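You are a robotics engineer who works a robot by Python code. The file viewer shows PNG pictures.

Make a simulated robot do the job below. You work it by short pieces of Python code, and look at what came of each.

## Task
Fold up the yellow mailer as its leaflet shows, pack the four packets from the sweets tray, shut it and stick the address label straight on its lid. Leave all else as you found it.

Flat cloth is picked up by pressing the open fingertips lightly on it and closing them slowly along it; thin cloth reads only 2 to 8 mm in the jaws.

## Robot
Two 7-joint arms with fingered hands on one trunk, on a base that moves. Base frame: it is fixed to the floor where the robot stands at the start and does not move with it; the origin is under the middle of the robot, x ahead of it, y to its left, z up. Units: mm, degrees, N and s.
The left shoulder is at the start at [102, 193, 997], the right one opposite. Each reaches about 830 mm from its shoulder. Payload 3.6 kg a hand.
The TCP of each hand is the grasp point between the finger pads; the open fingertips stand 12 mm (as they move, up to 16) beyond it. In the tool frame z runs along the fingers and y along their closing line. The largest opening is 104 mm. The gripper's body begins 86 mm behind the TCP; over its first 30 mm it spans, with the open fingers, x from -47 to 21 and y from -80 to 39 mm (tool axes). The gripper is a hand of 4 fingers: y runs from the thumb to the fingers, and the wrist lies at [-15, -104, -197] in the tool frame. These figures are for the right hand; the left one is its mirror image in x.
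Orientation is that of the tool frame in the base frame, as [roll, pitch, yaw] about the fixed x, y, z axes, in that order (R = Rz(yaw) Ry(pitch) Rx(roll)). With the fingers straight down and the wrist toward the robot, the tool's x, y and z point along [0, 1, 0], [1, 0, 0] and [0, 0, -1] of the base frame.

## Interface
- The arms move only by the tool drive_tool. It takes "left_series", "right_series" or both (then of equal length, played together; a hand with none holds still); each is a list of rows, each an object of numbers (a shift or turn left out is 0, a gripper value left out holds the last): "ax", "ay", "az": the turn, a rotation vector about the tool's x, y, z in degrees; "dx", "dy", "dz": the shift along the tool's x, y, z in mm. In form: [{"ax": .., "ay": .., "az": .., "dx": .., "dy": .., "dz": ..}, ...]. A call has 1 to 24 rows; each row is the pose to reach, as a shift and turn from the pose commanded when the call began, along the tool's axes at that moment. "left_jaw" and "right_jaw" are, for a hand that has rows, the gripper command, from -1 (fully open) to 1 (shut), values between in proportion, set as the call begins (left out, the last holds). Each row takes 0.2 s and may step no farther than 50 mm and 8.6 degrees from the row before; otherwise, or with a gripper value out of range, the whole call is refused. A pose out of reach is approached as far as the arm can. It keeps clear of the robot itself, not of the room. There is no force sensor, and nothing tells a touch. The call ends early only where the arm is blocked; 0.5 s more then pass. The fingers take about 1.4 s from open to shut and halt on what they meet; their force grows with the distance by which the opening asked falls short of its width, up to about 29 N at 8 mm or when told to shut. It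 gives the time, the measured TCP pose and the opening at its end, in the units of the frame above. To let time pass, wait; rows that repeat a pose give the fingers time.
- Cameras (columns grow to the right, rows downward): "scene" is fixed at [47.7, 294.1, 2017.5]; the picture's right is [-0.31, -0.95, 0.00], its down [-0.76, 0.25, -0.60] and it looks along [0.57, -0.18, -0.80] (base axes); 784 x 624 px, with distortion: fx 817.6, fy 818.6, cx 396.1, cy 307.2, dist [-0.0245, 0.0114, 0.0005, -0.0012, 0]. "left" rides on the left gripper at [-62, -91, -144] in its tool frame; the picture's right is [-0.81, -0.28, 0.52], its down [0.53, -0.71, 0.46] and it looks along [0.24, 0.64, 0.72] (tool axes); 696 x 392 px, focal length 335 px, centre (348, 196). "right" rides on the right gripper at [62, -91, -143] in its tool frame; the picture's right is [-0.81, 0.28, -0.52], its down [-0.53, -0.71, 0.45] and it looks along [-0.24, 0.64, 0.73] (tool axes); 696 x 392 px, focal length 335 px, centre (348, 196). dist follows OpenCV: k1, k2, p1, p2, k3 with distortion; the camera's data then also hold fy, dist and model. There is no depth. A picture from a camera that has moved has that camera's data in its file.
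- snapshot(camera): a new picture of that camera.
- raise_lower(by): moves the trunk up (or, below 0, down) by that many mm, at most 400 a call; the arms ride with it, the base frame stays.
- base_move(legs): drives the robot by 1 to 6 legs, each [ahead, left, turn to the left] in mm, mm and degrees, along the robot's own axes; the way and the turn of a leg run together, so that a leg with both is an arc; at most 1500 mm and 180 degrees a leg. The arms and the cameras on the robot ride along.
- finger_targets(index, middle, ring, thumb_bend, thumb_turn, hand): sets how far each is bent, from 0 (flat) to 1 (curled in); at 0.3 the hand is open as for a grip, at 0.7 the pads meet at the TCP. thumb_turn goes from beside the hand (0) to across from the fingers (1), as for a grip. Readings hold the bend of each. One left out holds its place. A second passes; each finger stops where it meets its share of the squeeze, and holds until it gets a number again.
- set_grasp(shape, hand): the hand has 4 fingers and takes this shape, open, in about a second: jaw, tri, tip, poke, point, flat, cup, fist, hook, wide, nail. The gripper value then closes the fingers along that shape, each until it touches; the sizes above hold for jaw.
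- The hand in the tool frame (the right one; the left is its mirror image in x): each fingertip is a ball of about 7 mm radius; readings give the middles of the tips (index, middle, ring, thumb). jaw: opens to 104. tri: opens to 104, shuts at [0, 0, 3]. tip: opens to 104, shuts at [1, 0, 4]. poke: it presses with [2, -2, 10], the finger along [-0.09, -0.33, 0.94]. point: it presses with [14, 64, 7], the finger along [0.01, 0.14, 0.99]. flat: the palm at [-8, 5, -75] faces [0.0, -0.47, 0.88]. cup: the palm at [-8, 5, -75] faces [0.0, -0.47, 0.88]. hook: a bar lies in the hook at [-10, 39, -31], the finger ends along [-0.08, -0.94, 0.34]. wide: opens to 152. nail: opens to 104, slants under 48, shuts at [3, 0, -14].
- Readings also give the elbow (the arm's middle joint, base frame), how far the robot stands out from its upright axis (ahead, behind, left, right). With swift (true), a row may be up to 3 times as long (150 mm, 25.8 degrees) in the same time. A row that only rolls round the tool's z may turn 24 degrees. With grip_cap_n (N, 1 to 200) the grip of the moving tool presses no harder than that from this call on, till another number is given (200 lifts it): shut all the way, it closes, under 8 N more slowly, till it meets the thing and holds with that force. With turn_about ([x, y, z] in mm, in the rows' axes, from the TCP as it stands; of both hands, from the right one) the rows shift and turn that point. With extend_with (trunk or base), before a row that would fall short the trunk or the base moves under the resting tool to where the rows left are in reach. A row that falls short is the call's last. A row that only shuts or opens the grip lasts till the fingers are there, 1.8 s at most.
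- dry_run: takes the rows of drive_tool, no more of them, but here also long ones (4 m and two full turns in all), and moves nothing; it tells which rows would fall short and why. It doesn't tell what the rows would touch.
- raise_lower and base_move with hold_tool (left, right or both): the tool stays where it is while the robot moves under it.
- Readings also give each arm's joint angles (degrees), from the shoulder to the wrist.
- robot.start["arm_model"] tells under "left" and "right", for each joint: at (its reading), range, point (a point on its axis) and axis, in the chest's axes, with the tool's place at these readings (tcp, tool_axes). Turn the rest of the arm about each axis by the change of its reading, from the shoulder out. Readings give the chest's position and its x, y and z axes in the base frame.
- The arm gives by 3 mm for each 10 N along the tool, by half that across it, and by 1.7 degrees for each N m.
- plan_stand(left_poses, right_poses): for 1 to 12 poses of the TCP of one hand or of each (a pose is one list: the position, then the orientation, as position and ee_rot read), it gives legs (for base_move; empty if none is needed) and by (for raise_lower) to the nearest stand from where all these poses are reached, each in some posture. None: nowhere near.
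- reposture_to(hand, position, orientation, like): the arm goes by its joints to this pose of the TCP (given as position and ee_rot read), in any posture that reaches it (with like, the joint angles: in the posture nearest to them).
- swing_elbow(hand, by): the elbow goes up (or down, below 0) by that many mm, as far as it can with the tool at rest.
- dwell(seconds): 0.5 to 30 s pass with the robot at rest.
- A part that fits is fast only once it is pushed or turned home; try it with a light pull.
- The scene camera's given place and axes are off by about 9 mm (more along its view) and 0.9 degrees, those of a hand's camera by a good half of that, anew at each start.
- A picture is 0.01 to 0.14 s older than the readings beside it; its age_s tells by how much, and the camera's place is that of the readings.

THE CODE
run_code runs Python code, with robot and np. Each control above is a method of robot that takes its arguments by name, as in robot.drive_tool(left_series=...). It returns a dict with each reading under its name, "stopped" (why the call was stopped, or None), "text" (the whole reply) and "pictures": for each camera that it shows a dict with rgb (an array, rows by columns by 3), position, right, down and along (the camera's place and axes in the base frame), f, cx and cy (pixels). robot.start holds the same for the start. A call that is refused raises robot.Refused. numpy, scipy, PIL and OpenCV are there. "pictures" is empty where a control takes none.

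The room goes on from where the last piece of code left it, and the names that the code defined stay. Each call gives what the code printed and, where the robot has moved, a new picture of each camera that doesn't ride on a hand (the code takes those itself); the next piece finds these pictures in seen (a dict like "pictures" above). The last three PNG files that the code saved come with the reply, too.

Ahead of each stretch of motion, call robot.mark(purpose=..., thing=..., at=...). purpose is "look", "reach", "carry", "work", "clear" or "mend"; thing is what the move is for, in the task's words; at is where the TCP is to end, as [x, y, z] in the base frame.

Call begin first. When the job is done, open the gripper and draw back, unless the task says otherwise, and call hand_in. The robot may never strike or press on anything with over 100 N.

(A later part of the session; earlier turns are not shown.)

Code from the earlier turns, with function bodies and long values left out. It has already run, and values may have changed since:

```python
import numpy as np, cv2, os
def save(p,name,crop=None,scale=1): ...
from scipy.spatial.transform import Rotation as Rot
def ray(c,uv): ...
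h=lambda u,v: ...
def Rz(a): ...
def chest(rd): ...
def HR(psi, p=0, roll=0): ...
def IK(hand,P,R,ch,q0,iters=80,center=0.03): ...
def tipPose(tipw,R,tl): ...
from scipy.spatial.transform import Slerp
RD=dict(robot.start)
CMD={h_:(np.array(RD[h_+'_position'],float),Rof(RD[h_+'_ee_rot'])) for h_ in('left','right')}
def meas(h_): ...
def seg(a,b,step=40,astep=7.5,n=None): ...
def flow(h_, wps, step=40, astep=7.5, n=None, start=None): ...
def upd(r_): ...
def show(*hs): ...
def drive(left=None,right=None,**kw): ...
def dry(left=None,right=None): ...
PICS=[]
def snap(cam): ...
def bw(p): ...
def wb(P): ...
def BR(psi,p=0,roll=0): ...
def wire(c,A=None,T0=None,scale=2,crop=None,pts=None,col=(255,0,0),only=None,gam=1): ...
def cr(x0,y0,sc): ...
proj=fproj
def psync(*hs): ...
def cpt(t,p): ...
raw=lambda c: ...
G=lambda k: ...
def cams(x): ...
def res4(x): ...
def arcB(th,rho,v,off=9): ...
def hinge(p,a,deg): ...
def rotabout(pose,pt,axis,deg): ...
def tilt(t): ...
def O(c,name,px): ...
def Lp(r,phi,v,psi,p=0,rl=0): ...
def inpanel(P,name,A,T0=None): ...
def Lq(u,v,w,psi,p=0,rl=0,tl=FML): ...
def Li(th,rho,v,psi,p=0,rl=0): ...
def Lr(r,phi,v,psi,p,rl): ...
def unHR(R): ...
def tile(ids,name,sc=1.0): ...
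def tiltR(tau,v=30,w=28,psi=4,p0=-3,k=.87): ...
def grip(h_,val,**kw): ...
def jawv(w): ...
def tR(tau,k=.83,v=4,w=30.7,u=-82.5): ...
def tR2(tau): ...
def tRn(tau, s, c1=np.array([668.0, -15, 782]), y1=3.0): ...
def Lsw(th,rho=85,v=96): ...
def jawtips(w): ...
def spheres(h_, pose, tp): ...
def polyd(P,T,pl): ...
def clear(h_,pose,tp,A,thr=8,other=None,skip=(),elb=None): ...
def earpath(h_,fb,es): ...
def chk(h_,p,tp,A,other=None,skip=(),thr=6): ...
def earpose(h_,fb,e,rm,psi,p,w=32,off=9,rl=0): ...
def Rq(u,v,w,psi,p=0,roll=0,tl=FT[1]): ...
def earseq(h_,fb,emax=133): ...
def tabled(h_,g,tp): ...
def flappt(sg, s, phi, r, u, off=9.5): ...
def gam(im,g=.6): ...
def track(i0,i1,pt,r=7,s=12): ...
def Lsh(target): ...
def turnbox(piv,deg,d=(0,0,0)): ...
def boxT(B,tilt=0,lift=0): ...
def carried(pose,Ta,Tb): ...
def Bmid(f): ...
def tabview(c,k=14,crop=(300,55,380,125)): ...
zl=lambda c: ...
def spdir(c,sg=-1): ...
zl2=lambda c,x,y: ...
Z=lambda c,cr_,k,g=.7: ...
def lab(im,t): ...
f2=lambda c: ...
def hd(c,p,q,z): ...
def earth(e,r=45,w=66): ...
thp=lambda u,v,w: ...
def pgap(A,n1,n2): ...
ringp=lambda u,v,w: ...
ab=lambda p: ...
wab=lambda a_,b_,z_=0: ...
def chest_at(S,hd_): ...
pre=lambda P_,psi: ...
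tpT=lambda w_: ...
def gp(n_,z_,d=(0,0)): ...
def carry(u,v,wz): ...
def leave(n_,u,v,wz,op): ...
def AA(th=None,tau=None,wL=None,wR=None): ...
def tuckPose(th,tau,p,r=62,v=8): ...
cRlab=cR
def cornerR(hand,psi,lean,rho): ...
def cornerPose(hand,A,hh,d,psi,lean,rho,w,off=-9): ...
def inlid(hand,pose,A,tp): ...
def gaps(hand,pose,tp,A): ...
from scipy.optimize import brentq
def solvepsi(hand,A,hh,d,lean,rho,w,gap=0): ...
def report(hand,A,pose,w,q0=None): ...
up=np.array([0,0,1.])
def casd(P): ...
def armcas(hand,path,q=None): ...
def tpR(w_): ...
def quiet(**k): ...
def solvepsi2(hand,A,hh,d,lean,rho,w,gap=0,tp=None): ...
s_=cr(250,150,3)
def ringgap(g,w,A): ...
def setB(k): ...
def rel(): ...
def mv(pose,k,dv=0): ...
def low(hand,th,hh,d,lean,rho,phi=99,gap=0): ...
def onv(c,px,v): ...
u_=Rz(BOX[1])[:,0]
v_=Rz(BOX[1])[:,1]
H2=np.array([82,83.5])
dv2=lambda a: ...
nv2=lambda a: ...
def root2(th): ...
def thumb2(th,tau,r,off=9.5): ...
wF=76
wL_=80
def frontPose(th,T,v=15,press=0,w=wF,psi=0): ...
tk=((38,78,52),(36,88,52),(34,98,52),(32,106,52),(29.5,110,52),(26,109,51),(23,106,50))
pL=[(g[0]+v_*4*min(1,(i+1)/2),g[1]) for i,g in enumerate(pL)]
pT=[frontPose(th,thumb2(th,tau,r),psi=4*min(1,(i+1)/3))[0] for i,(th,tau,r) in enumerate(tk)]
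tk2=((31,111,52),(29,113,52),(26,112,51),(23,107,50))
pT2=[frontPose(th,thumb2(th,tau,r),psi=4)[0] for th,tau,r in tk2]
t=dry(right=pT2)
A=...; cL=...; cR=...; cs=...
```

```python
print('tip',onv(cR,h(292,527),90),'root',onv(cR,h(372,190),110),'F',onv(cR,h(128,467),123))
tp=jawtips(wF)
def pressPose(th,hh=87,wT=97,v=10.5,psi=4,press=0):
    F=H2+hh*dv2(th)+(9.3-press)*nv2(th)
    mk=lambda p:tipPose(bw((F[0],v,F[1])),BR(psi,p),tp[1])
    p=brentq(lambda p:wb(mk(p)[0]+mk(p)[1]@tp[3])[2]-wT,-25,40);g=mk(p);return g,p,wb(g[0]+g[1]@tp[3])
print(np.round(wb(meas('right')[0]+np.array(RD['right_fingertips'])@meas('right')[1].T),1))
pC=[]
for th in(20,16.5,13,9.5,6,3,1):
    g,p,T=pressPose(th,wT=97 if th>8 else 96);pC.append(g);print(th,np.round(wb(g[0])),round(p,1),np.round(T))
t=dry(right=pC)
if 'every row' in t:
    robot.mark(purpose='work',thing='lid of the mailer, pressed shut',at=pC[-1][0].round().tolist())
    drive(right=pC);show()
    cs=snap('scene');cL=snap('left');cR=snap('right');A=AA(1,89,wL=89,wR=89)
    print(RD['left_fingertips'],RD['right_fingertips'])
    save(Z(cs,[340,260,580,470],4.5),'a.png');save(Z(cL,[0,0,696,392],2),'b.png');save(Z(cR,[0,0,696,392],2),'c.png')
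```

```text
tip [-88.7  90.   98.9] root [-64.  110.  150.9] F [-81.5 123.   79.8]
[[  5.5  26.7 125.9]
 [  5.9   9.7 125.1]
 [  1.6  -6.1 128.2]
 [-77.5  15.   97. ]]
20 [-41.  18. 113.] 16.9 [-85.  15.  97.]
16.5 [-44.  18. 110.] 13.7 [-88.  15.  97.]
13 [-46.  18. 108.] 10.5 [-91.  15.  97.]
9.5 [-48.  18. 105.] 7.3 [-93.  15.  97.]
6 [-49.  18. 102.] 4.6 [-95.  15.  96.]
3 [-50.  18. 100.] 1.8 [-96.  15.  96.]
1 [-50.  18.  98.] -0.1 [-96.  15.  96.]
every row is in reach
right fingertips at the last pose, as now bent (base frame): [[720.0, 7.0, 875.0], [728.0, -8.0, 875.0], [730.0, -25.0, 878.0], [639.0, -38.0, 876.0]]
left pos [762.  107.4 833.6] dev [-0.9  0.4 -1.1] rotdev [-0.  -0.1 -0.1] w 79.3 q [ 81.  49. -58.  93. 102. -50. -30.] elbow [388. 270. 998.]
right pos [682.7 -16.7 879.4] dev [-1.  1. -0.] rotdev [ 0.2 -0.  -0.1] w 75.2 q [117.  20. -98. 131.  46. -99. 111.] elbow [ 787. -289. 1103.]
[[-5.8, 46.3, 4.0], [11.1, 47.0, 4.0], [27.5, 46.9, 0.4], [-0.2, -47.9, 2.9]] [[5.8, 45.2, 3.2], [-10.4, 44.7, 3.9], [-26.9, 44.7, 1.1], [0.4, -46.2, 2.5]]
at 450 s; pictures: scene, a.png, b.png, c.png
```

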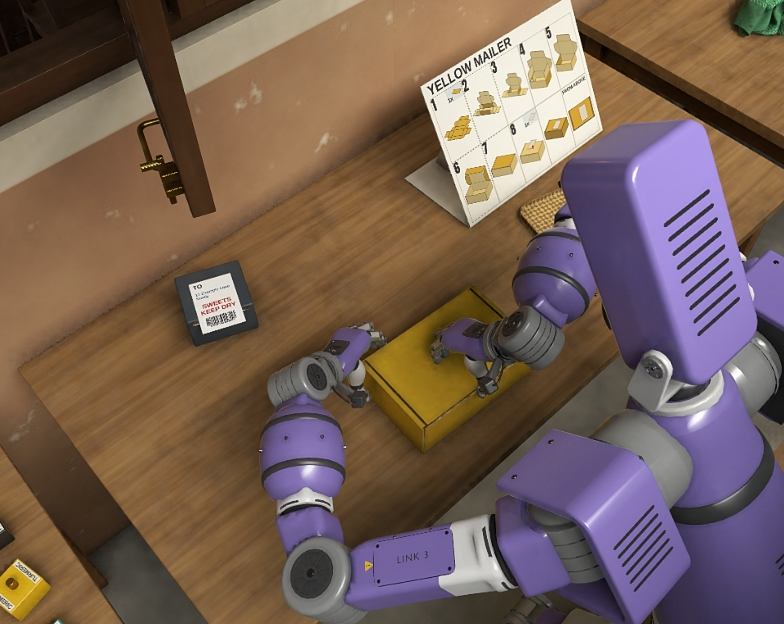

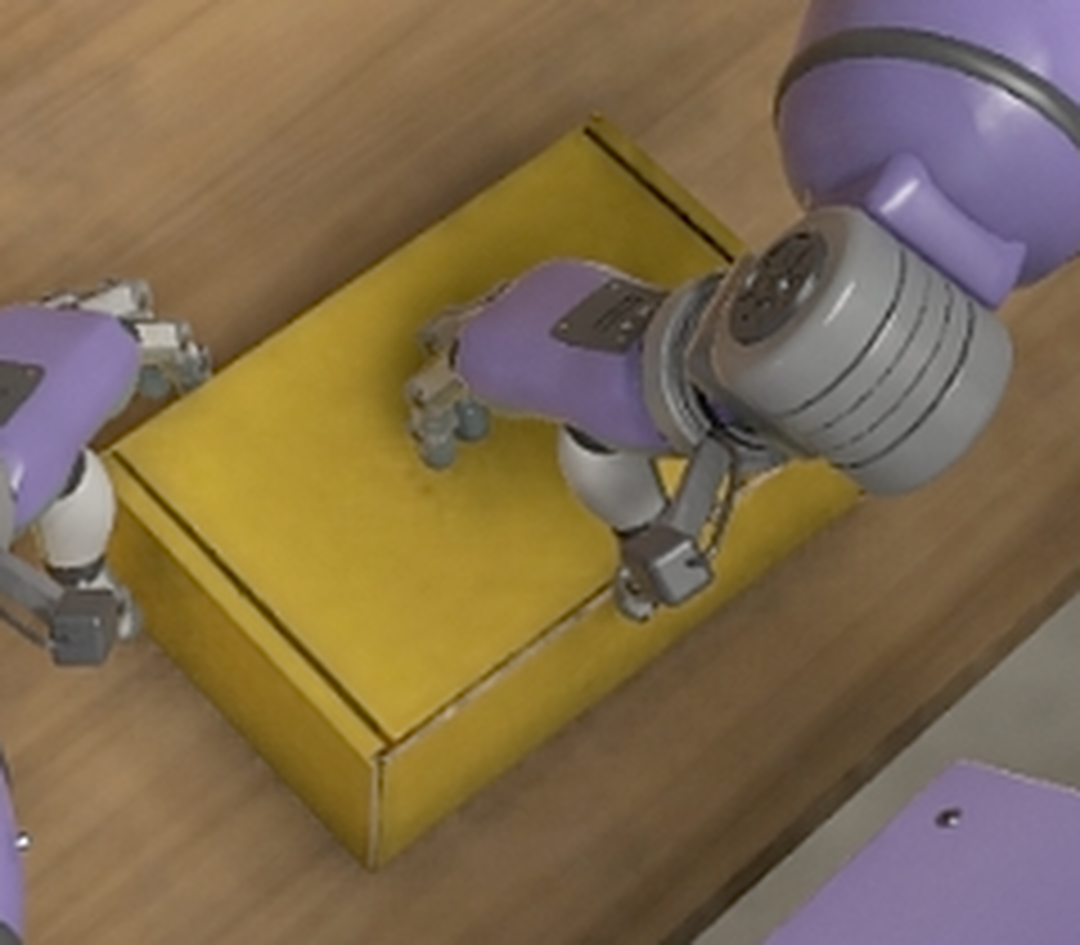

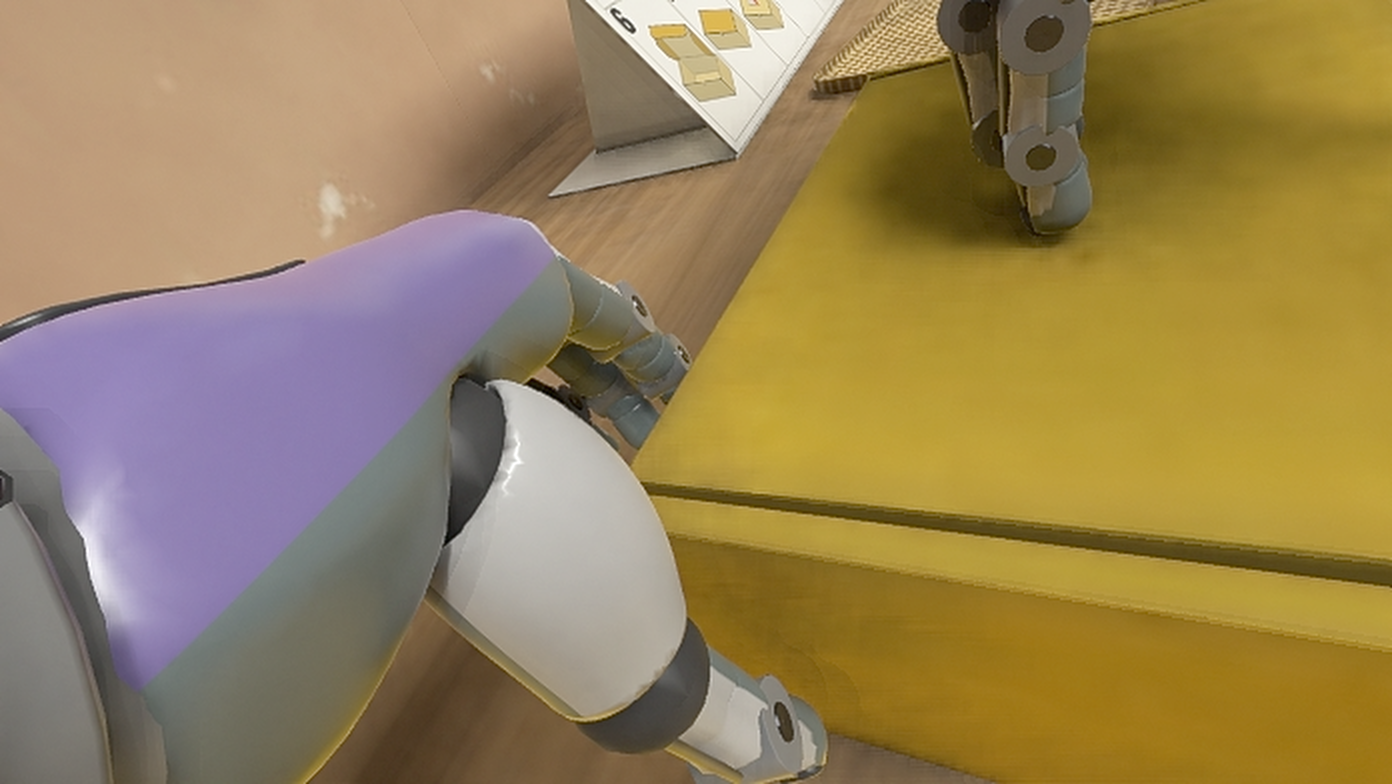

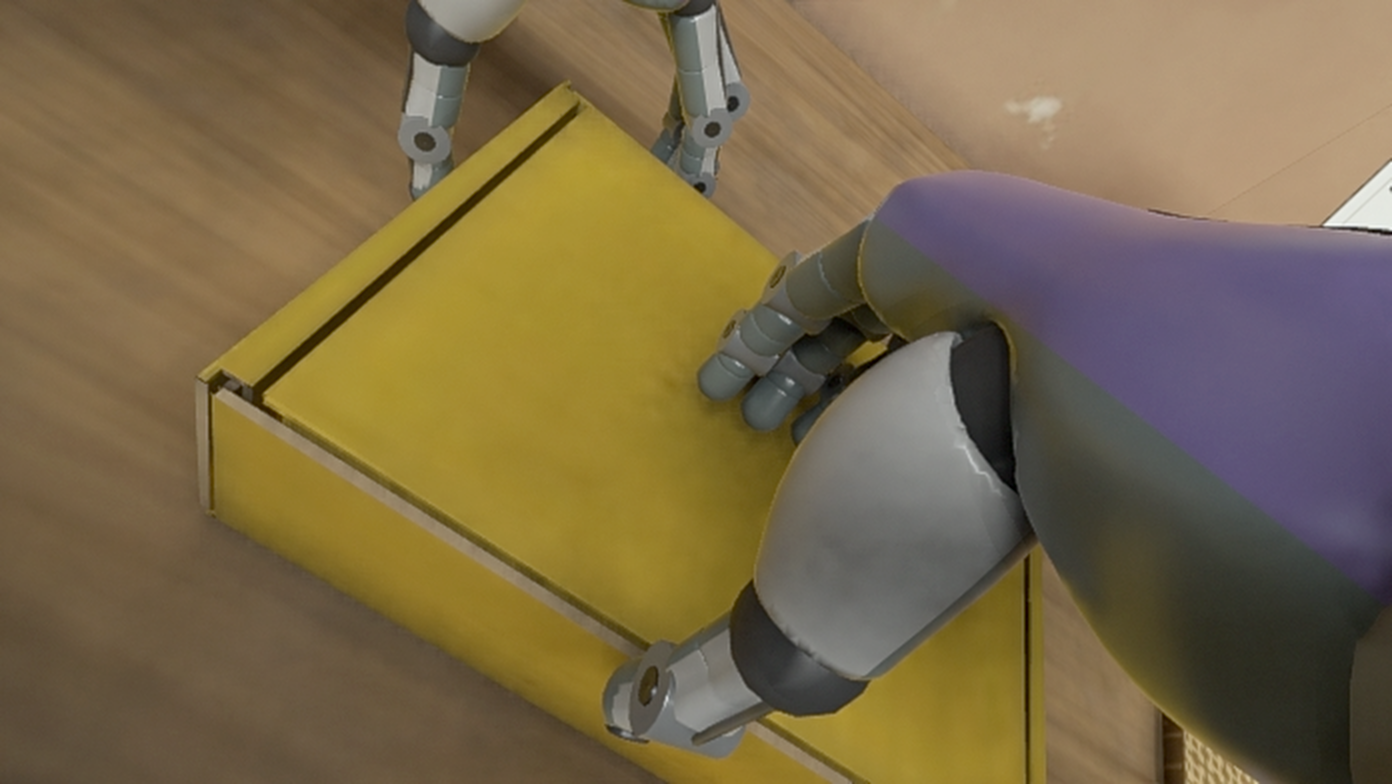

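```python
lab0=np.array([965,330,857.])
good=[]
for i,p in enumerate(PICS):
    if p['cam']=='scene': continue
    d=(lab0-p['position'])@p['along']
    if d<50: continue
    uv=proj(p,lab0)[0]
    if 30<uv[0]<666 and 30<uv[1]<362: good.append((round(float(np.linalg.norm(lab0-p['position']))),i,p['cam'],uv.round().tolist(),p['position'].round().tolist(),p['rd'].get('time')))
good.sort();print(len(PICS),len(good))
for g in good[:30]: print(g)
save(Z(cs,[165,250,270,355],9,1),'a.png');save(Z(cRlab,[45,60,225,200],6,.8),'b.png')
```

```text
380 82
(312, 50, 'left', [64.0, 248.0], [680.0, 434.0, 931.0], 76.8)
(313, 47, 'left', [64.0, 248.0], [679.0, 434.0, 930.0], 72.2)
(358, 15, 'left', [269.0, 112.0], [631.0, 228.0, 936.0], 29.0)
(416, 357, 'left', [116.0, 315.0], [699.0, 140.0, 1114.0], 434.6)
(432, 345, 'left', [89.0, 326.0], [663.0, 158.0, 1114.0], 427.7)
(433, 354, 'left', [75.0, 333.0], [676.0, 135.0, 1114.0], 433.2)
(439, 324, 'left', [120.0, 337.0], [675.0, 110.0, 1101.0], 409.3)
(439, 327, 'left', [120.0, 338.0], [675.0, 108.0, 1101.0], 412.9)
(439, 330, 'left', [120.0, 338.0], [675.0, 108.0, 1101.0], 416.0)
(473, 176, 'left', [136.0, 192.0], [633.0, 18.0, 984.0], 228.8)
(473, 180, 'left', [136.0, 192.0], [633.0, 18.0, 984.0], 230.4)
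(474, 173, 'left', [137.0, 192.0], [632.0, 18.0, 984.0], 227.0)
(476, 167, 'left', [143.0, 198.0], [633.0, 16.0, 991.0], 223.4)
(477, 161, 'left', [144.0, 195.0], [630.0, 17.0, 990.0], 219.8)
(477, 164, 'left', [143.0, 195.0], [631.0, 17.0, 990.0], 221.1)
(477, 170, 'left', [144.0, 195.0], [631.0, 17.0, 992.0], 224.8)
(482, 158, 'left', [165.0, 212.0], [638.0, 17.0, 1023.0], 218.0)
(497, 312, 'right', [128.0, 113.0], [752.0, 47.0, 1205.0], 398.1)
(530, 23, 'left', [221.0, 73.0], [464.0, 162.0, 890.0], 43.4)
(530, 342, 'left', [212.0, 173.0], [759.0, -38.0, 1177.0], 424.3)
(532, 18, 'left', [220.0, 73.0], [462.0, 161.0, 895.0], 35.0)
(533, 315, 'right', [58.0, 214.0], [641.0, -7.0, 1114.0], 401.5)
(536, 333, 'left', [194.0, 219.0], [756.0, -44.0, 1179.0], 418.6)
(536, 336, 'left', [195.0, 219.0], [754.0, -44.0, 1178.0], 421.1)
(537, 339, 'left', [193.0, 221.0], [754.0, -44.0, 1179.0], 422.8)
(539, 291, 'right', [624.0, 175.0], [779.0, -171.0, 927.0], 353.2)
(560, 306, 'right', [205.0, 98.0], [651.0, -19.0, 1163.0], 396.4)
(560, 307, 'left', [230.0, 205.0], [479.0, 226.0, 1114.0], 396.4)
(560, 309, 'right', [205.0, 98.0], [651.0, -19.0, 1163.0], 396.4)
(560, 310, 'left', [230.0, 205.0], [479.0, 226.0, 1114.0], 396.4)
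at 450 s; pictures: a.png, b.png
```

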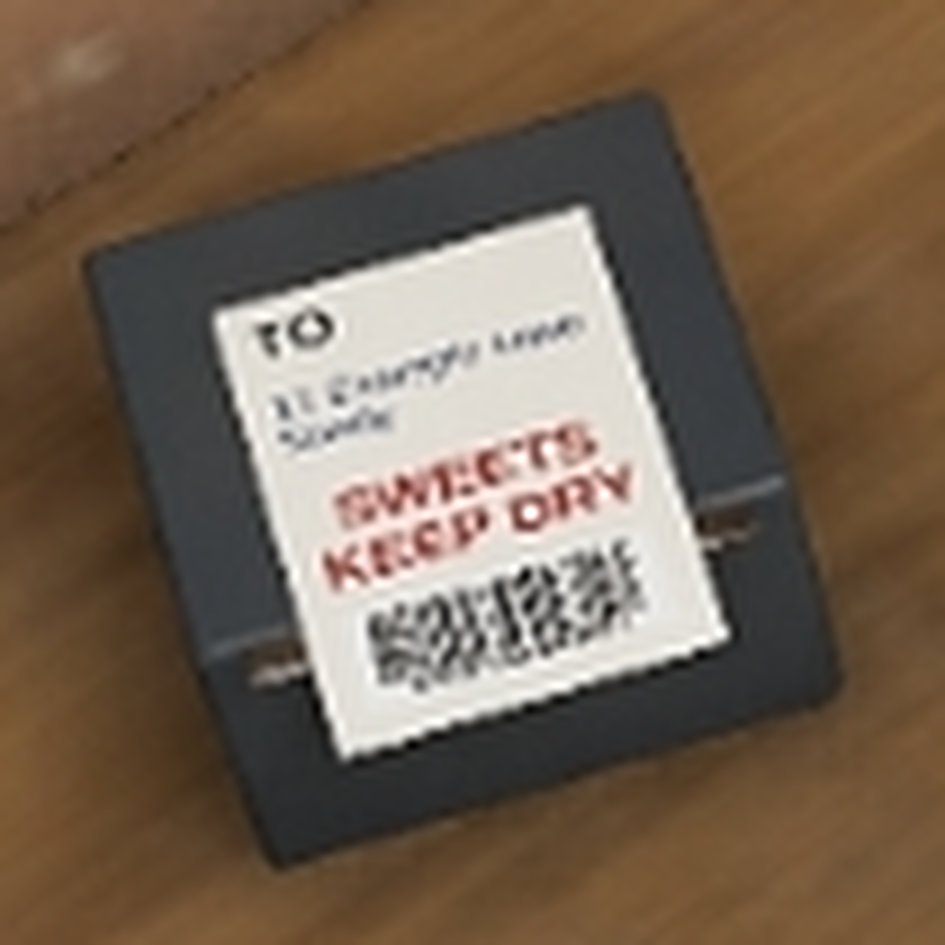

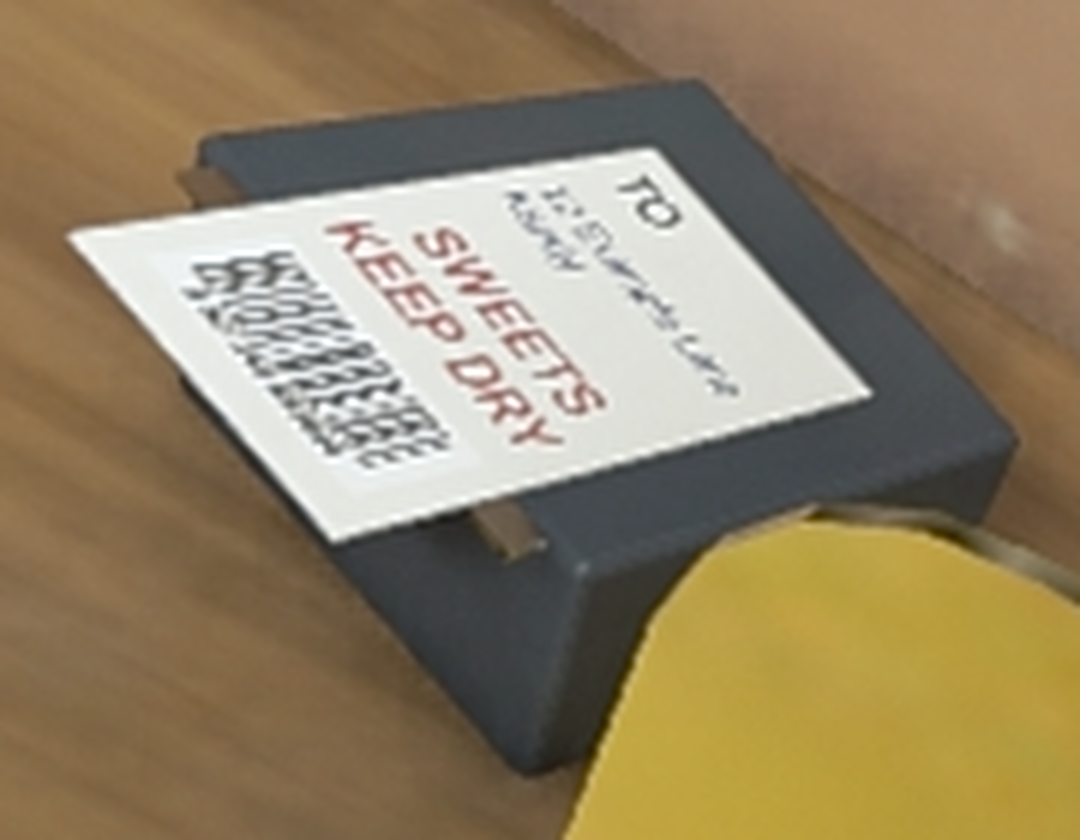

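```python
save(Z(PICS[15],[170,40,370,200],5.5,.8),'a.png');save(Z(PICS[307],[150,130,300,280],6,.8),'b.png')
ims=[]
lf=np.array([1130,-380,880.]);gl=[]
for i,p in enumerate(PICS):
    if p['cam']=='scene': continue
    d=(lf-p['position'])@p['along']
    if d<50: continue
    uv=proj(p,lf)[0]
    if 30<uv[0]<666 and 30<uv[1]<362: gl.append((round(float(np.linalg.norm(lf-p['position']))),i,p['cam'],uv.round().tolist()))
gl.sort();print(gl[:12])
save(Z(cs,[505,85,610,175],10,1),'c.png')
```

```text
[(209, 287, 'right', [653.0, 329.0]), (218, 288, 'right', [625.0, 334.0]), (223, 286, 'right', [584.0, 329.0]), (232, 289, 'right', [577.0, 342.0]), (340, 299, 'right', [479.0, 35.0]), (351, 302, 'right', [474.0, 46.0]), (509, 14, 'right', [568.0, 167.0]), (512, 19, 'right', [598.0, 147.0]), (544, 17, 'right', [574.0, 128.0]), (545, 22, 'right', [580.0, 125.0]), (621, 281, 'right', [530.0, 116.0]), (624, 279, 'right', [529.0, 117.0])]
at 450 s; pictures: a.png, b.png, c.png
```

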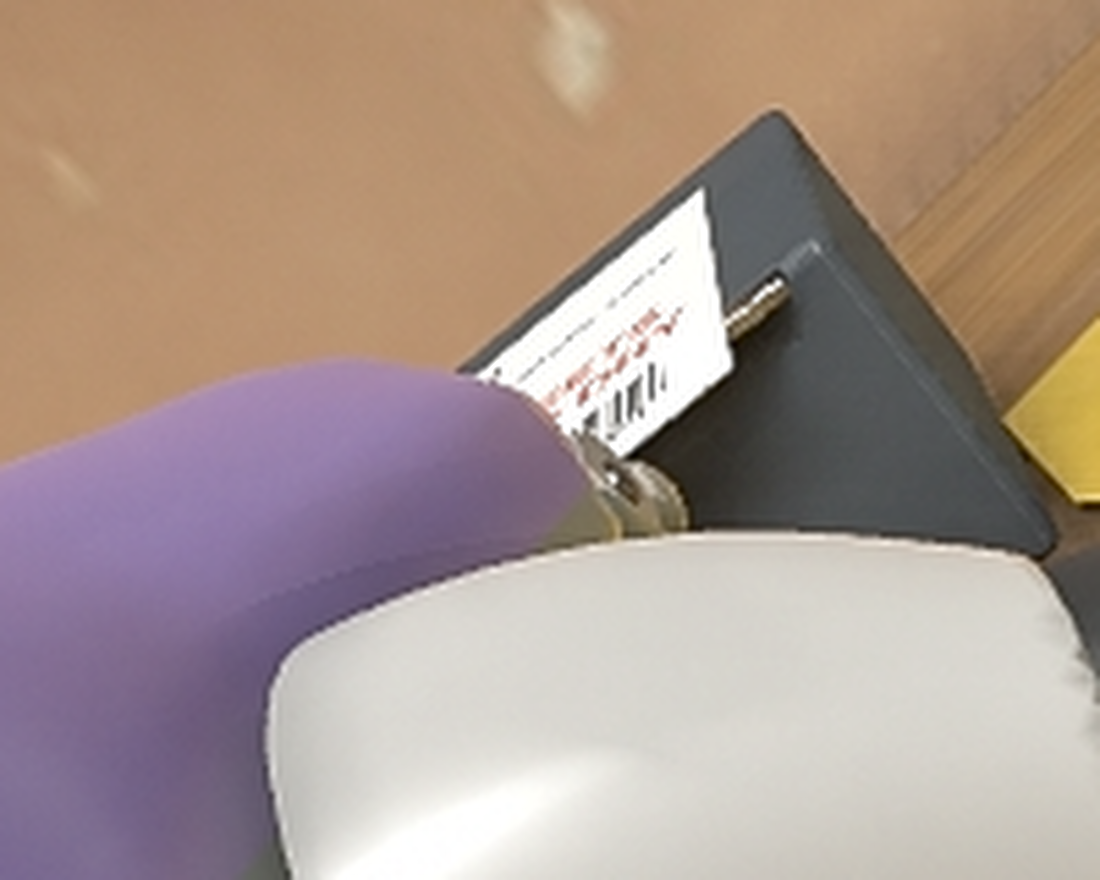

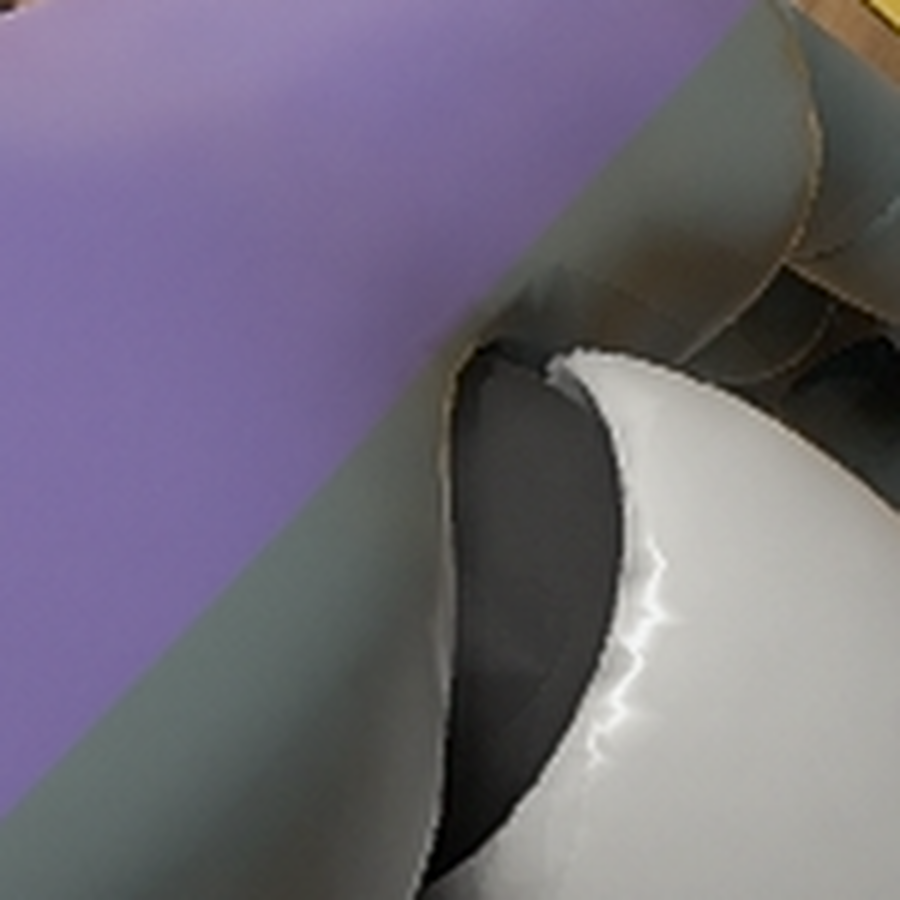

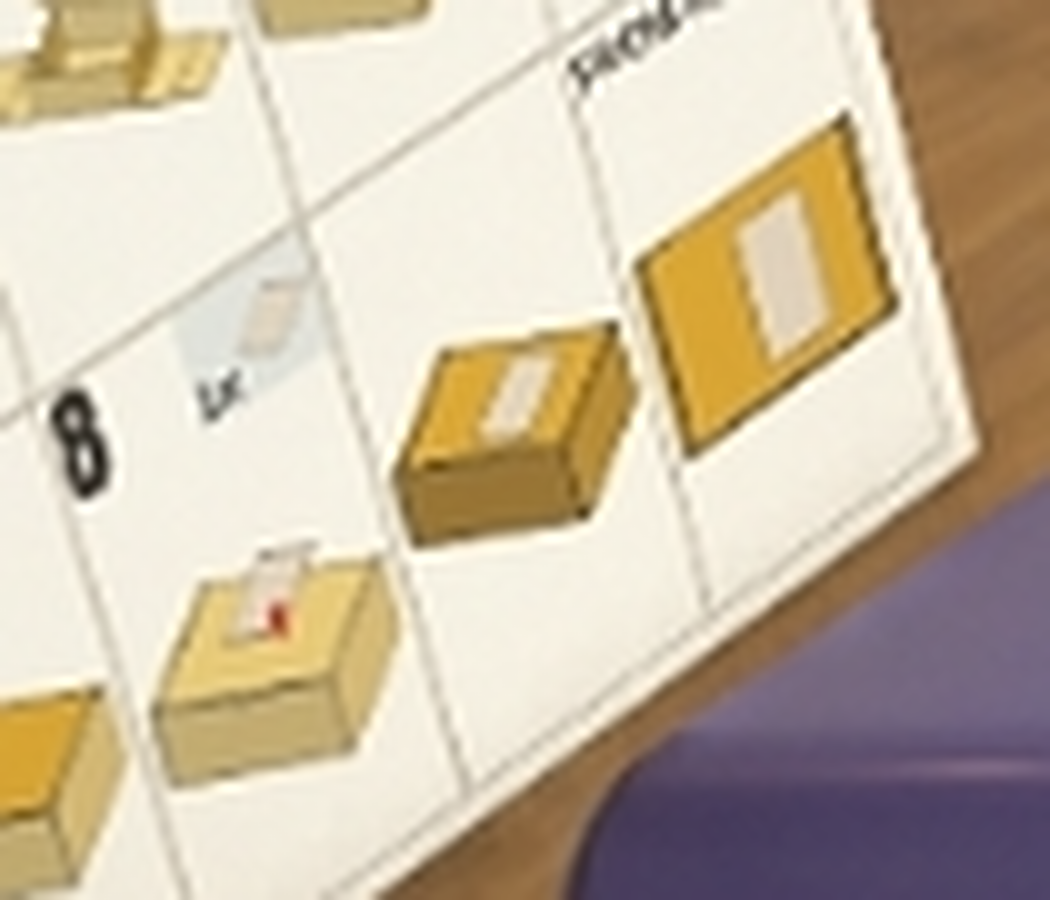

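```python
a_=cr(165,250,9);b_=cr(45,60,6);c_=cr(170,40,5.5)
def triN(*obs):
    A_=np.zeros((3,3));b=np.zeros(3)
    for c,px in obs:
        d=ray(c,px);d=d[1] if isinstance(d,tuple) else d;d=d/np.linalg.norm(d);M=np.eye(3)-np.outer(d,d);A_+=M;b+=M@c['position']
    X=np.linalg.solve(A_,b);return X,[round(float(np.linalg.norm(proj(c,X)[0]-px)),1) for c,px in obs]
P15=PICS[15]
LBL={}
for n,o in{'BL':[(cs,a_(212,311)),(cRlab,b_(655,148))],'BR':[(cs,a_(587,207)),(cRlab,b_(874,394)),(P15,c_(704,185))],'FL':[(cs,a_(343,760)),(cRlab,b_(66,235))],'FR':[(cs,a_(733,636)),(cRlab,b_(333,545)),(P15,c_(731,369))],
  'dFR':[(cs,a_(782,483)),(cRlab,b_(583,568)),(P15,c_(817,245))],'barR':[(cs,a_(758,530)),(cRlab,b_(510,560)),(P15,c_(790,290))],'barL':[(cs,a_(252,683)),(cRlab,b_(177,176))],'dbotR':[(cs,a_(847,690)),(cRlab,b_(528,775)),(P15,c_(1052,548))],'dBR':[(cs,a_(657,90)),(cRlab,b_(1017,440)),(P15,c_(775,110))]}.items():
    X,r=triN(*o);LBL[n]=X;print(n,X.round(1),r)
print(np.linalg.norm(LBL['BL']-LBL['FL']),np.linalg.norm(LBL['BR']-LBL['FR']),np.linalg.norm(LBL['FR']-LBL['FL']),np.linalg.norm(LBL['BR']-LBL['BL']))
d=(LBL['BL']+LBL['BR']-LBL['FL']-LBL['FR'])/2;print(np.degrees(np.arctan2(d[1],d[0])))
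```

```text
BL [1022.9  371.3  855.5] [0.4, 0.6]
BR [1025.9  294.2  855.7] [1.0, 0.9, 1.5]
FL [908.6 366.1 854.4] [0.5, 0.8]
FR [912.5 289.1 854.9] [0.3, 0.1, 0.5]
dFR [947.9 272.1 852.5] [0.6, 0.7, 1.2]
barR [938.2 278.8 851.9] [0.5, 0.2, 1.0]
barL [933.2 379.6 852.2] [0.4, 0.6]
dbotR [947.5 271.  781.3] [0.6, 1.1, 0.4]
dBR [1052.3  275.4  853.2] [0.3, 0.5, 0.7]
114.35582664568602 113.55896845164497 77.10343558720481 77.22824037392684
2.592643405846157
at 450 s; pictures: none, as the robot has not moved
```

```python
Lc=np.array([910.5,327.6,854.8]);lyaw=2.6;ld=Rz(lyaw)[:,0]
pP=63;Rp=HR(lyaw+4,pP);gP=tipPose(Lc+ld*13,Rp,(0,0,3.5));gP0=(gP[0]-ld*52+up*4,Rp)
print(gP[0],'wrist',gP[0]+Rp@np.array([15,-104,-197.]))
psync('left');L0=CMD['left'];sl=Slerp([0,1],Rot.from_matrix([L0[1],Rp]))
pL=flow('left',[(L0[0]+u_*10+v_*18+up*14,sl(.06).as_matrix()),(L0[0]+u_*32+v_*70+up*50,sl(.3).as_matrix()),(np.array([822,268,885.]),sl(.72).as_matrix()),gP0],step=34,astep=7.5)
Acl=AA(0,89,wL=89,wR=89);q=RD['left_joint angles'];othR=spheres('right',meas('right'),jawtips(wF))
for g in pL+[gP]:
    q,e,pts=IK('left',*g,chest(RD),q,iters=50);N,C,Rr=spheres('left',g,jawtips(wL_));print(np.round(g[0]),clear('left',g,jawtips(wL_),Acl,thr=8,other=othR),'table',round((C[:,2]-Rr).min()-780),np.round(q),'elbow',np.round(pts[3]))
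print(armcas('left',pL))
R0=CMD['right'];pR=[(R0[0]-up*1.5,R0[1]),(R0[0]-up*3,R0[1])]
t=dry(left=pL+seg(gP0,gP,n=2),right=pR)
```

```text
[920.4 327.8 856.4] wrist [697.4 317.1 853.2]
[765. 133. 852.] [] table 48 [ 71.  48. -42.  95.  96. -54. -30.] elbow [368. 265. 975.]
[765. 158. 871.] [] table 64 [ 64.  49. -31.  98.  93. -53. -29.] elbow [349. 260. 961.]
[766. 181. 883.] [] table 73 [ 57.  47. -21. 100.  90. -52. -31.] elbow [333. 250. 945.]
[771. 203. 884.] [] table 70 [ 51.  44. -13. 100.  87. -49. -34.] elbow [325. 234. 925.]
[783. 223. 885.] [] table 67 [ 49.  39.  -7.  98.  84. -47. -38.] elbow [329. 215. 904.]
[801. 243. 885.] [] table 64 [ 48.  33.  -3.  95.  82. -44. -44.] elbow [342. 194. 886.]
[818. 263. 885.] [] table 61 [ 48.  27.   1.  91.  82. -41. -51.] elbow [358. 173. 873.]
[834. 283. 882.] [] table 56 [ 50.  21.   5.  86.  85. -38. -61.] elbow [378. 152. 864.]
[851. 304. 873.] [] table 44 [ 52.  14.  11.  78.  91. -37. -77.] elbow [406. 128. 859.]
[868. 325. 860.] [] table 21 [ 57.   6.  21.  68.  96. -40. -95.] elbow [445. 105. 864.]
[920. 328. 856.] [] table 17 [  69.    3.   26.   50.   95.  -43. -107.] elbow [498. 113. 900.]
[226, 229, 240, 259, 274, 286, 299, 314, 335, 360]
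every row is in reach
left fingertips at the last pose, as now bent (base frame): [[946.0, 325.0, 898.0], [944.0, 342.0, 898.0], [940.0, 358.0, 899.0], [902.0, 326.0, 813.0]]
right fingertips at the last pose, as now bent (base frame): [[720.0, 7.0, 872.0], [728.0, -8.0, 872.0], [735.0, -23.0, 875.0], [641.0, -38.0, 873.0]]
at 450 s; pictures: scene
```

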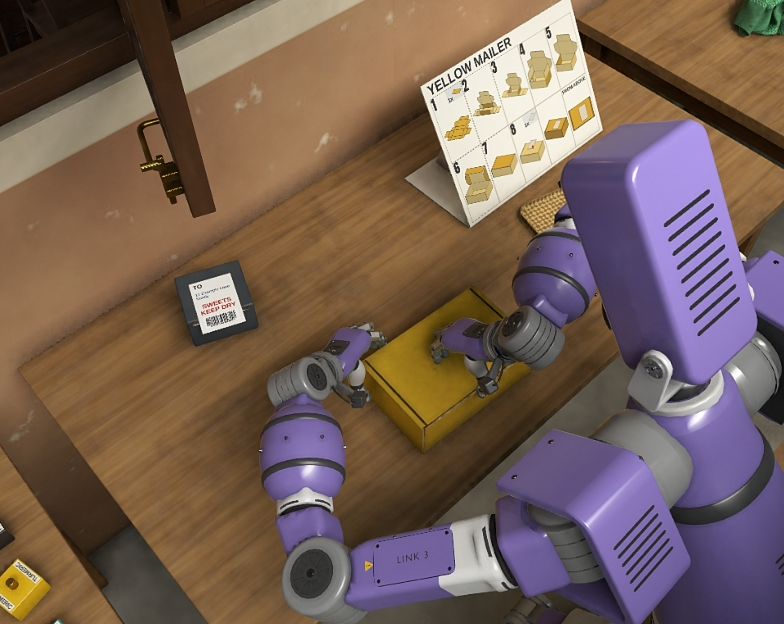

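```python
robot.mark(purpose='reach',thing='address label',at=gP[0].round().tolist())
drive(left=pL,right=pR);upd(robot.set_grasp(shape='tri',hand='left'));show()
cs=snap('scene');cL=snap('left');cR=snap('right')
print(RD['left_fingertips'],RD['right_fingertips'])
im=Z(cL,[0,0,696,392],2).copy()
for n in('BL','BR','FL','FR','barL','barR'): cv2.circle(im,tuple((proj(cL,LBL[n])[0]*2+.5).astype(int)),4,(255,0,0),1)
save(Z(cs,[340,260,580,470],4.5),'a.png');save(im,'b.png');save(Z(cR,[0,0,696,392],2),'c.png')
```

```text
left pos [867.7 325.3 860. ] dev [-0.7 -0.2 -0.4] rotdev [-0.1 -0.2 -0.1] w 98.5 q [  55.   18.    2.   68.  121.  -28. -103.] elbow [409. 150. 869.]
right pos [683.  -17.1 875.1] dev [-0.7  0.6 -1.3] rotdev [ 0.2 -0.  -0.1] w 75.5 q [117.  20. -99. 131.  46. -99. 111.] elbow [ 786. -293. 1102.]
[[-9.2, 57.7, 3.3], [8.8, 59.7, 4.2], [25.2, -7.9, -51.9], [-0.4, -59.1, 2.0]] [[5.8, 45.2, 3.2], [-10.4, 44.7, 3.9], [-26.9, 44.7, 1.1], [0.4, -46.2, 2.5]]
at 453 s; pictures: scene, a.png, b.png, c.png
```

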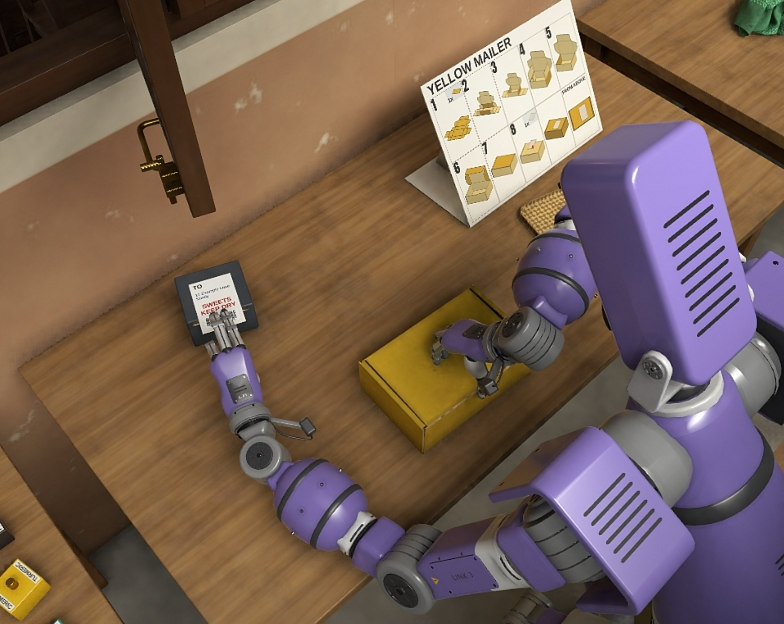

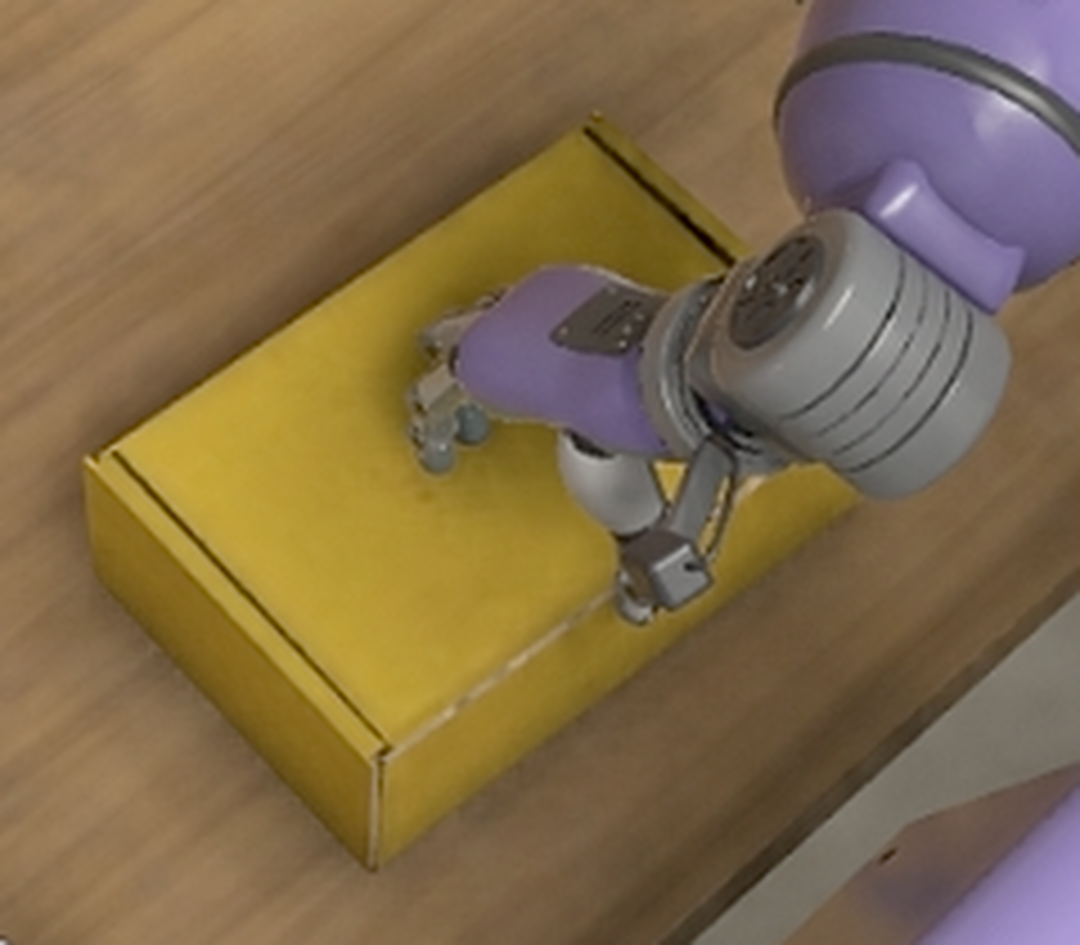

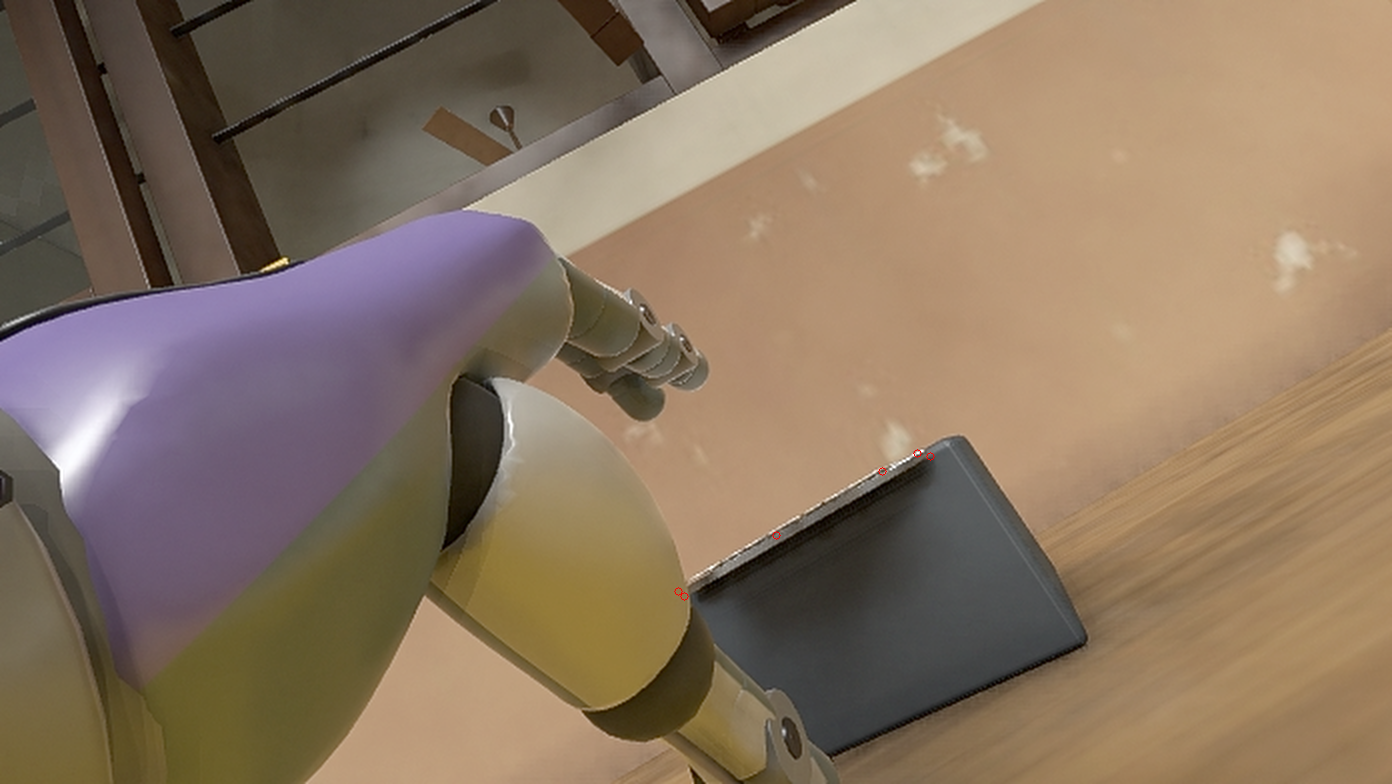

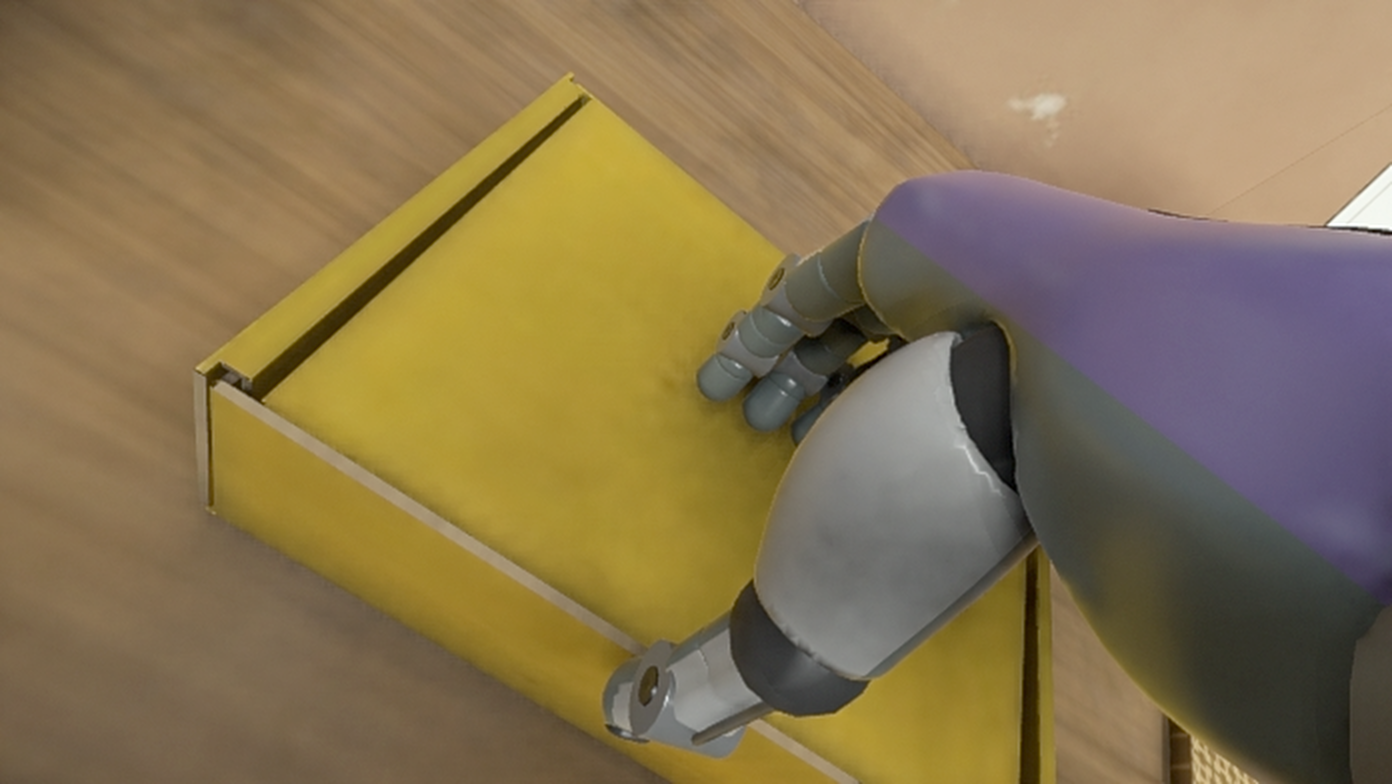

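```python
im=Z(cL,[330,200,500,320],7,.9).copy()
for n in('BL','BR','FL','FR','barL','barR','dFR'): cv2.circle(im,tuple(((proj(cL,LBL[n])[0]-[330,200]+.5)*7).astype(int)),5,(255,0,0),1)
save(im,'a.png');print(cL['position'])
```

```text
[712.3 249.4 851.6]
at 453 s; pictures: a.png
```

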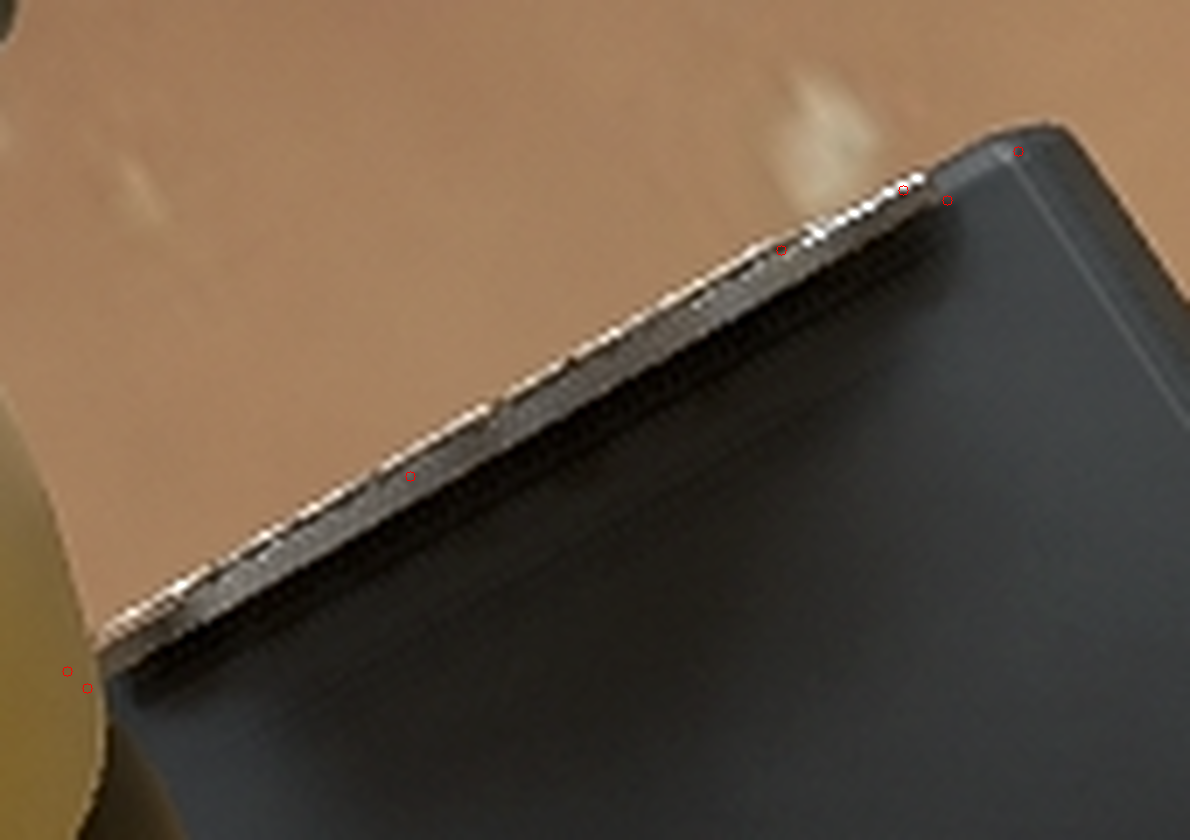

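```python
Lc[2]=855.8;gP=tipPose(Lc+ld*13.5,Rp,(0,0,3.5));psync('left')
drive(left=flow('left',[(gP[0]-ld*18+up*.5,Rp),(gP[0]-ld*4,Rp),gP],n=6),left_jaw=jawv(26))
print(meas('left')[0]-gP[0],RD['left_gripper_width'])
grip('left',1.0,grip_cap_n=10);show()
cs=snap('scene');cL=snap('left');print(RD['left_fingertips'])
save(Z(cs,[165,250,290,400],6,.8),'a.png');save(Z(cL,[200,100,600,392],3),'b.png')
```

```text
[-0.7 -0.1  0. ] 25.6
grip left 5.2 t 456.8
left pos [920.3 328.3 858.2] dev [-0.6  0.4  0.8] rotdev [ 0.  -0.3 -0. ] w 5.2 q [  67.   12.    5.   50.  121.  -33. -112.] elbow [469. 144. 899.]
right pos [685.1 -17.6 876.5] dev [1.4 0.1 0.1] rotdev [ 0.2 -0.2 -0.2] w 75.7 q [117.  20. -99. 131.  46. -99. 111.] elbow [ 786. -293. 1102.]
[[-7.6, 4.0, 2.9], [8.4, 3.9, 3.3], [24.8, -6.6, -61.7], [-0.7, -10.2, 2.3]]
at 457 s; pictures: scene, a.png, b.png
```

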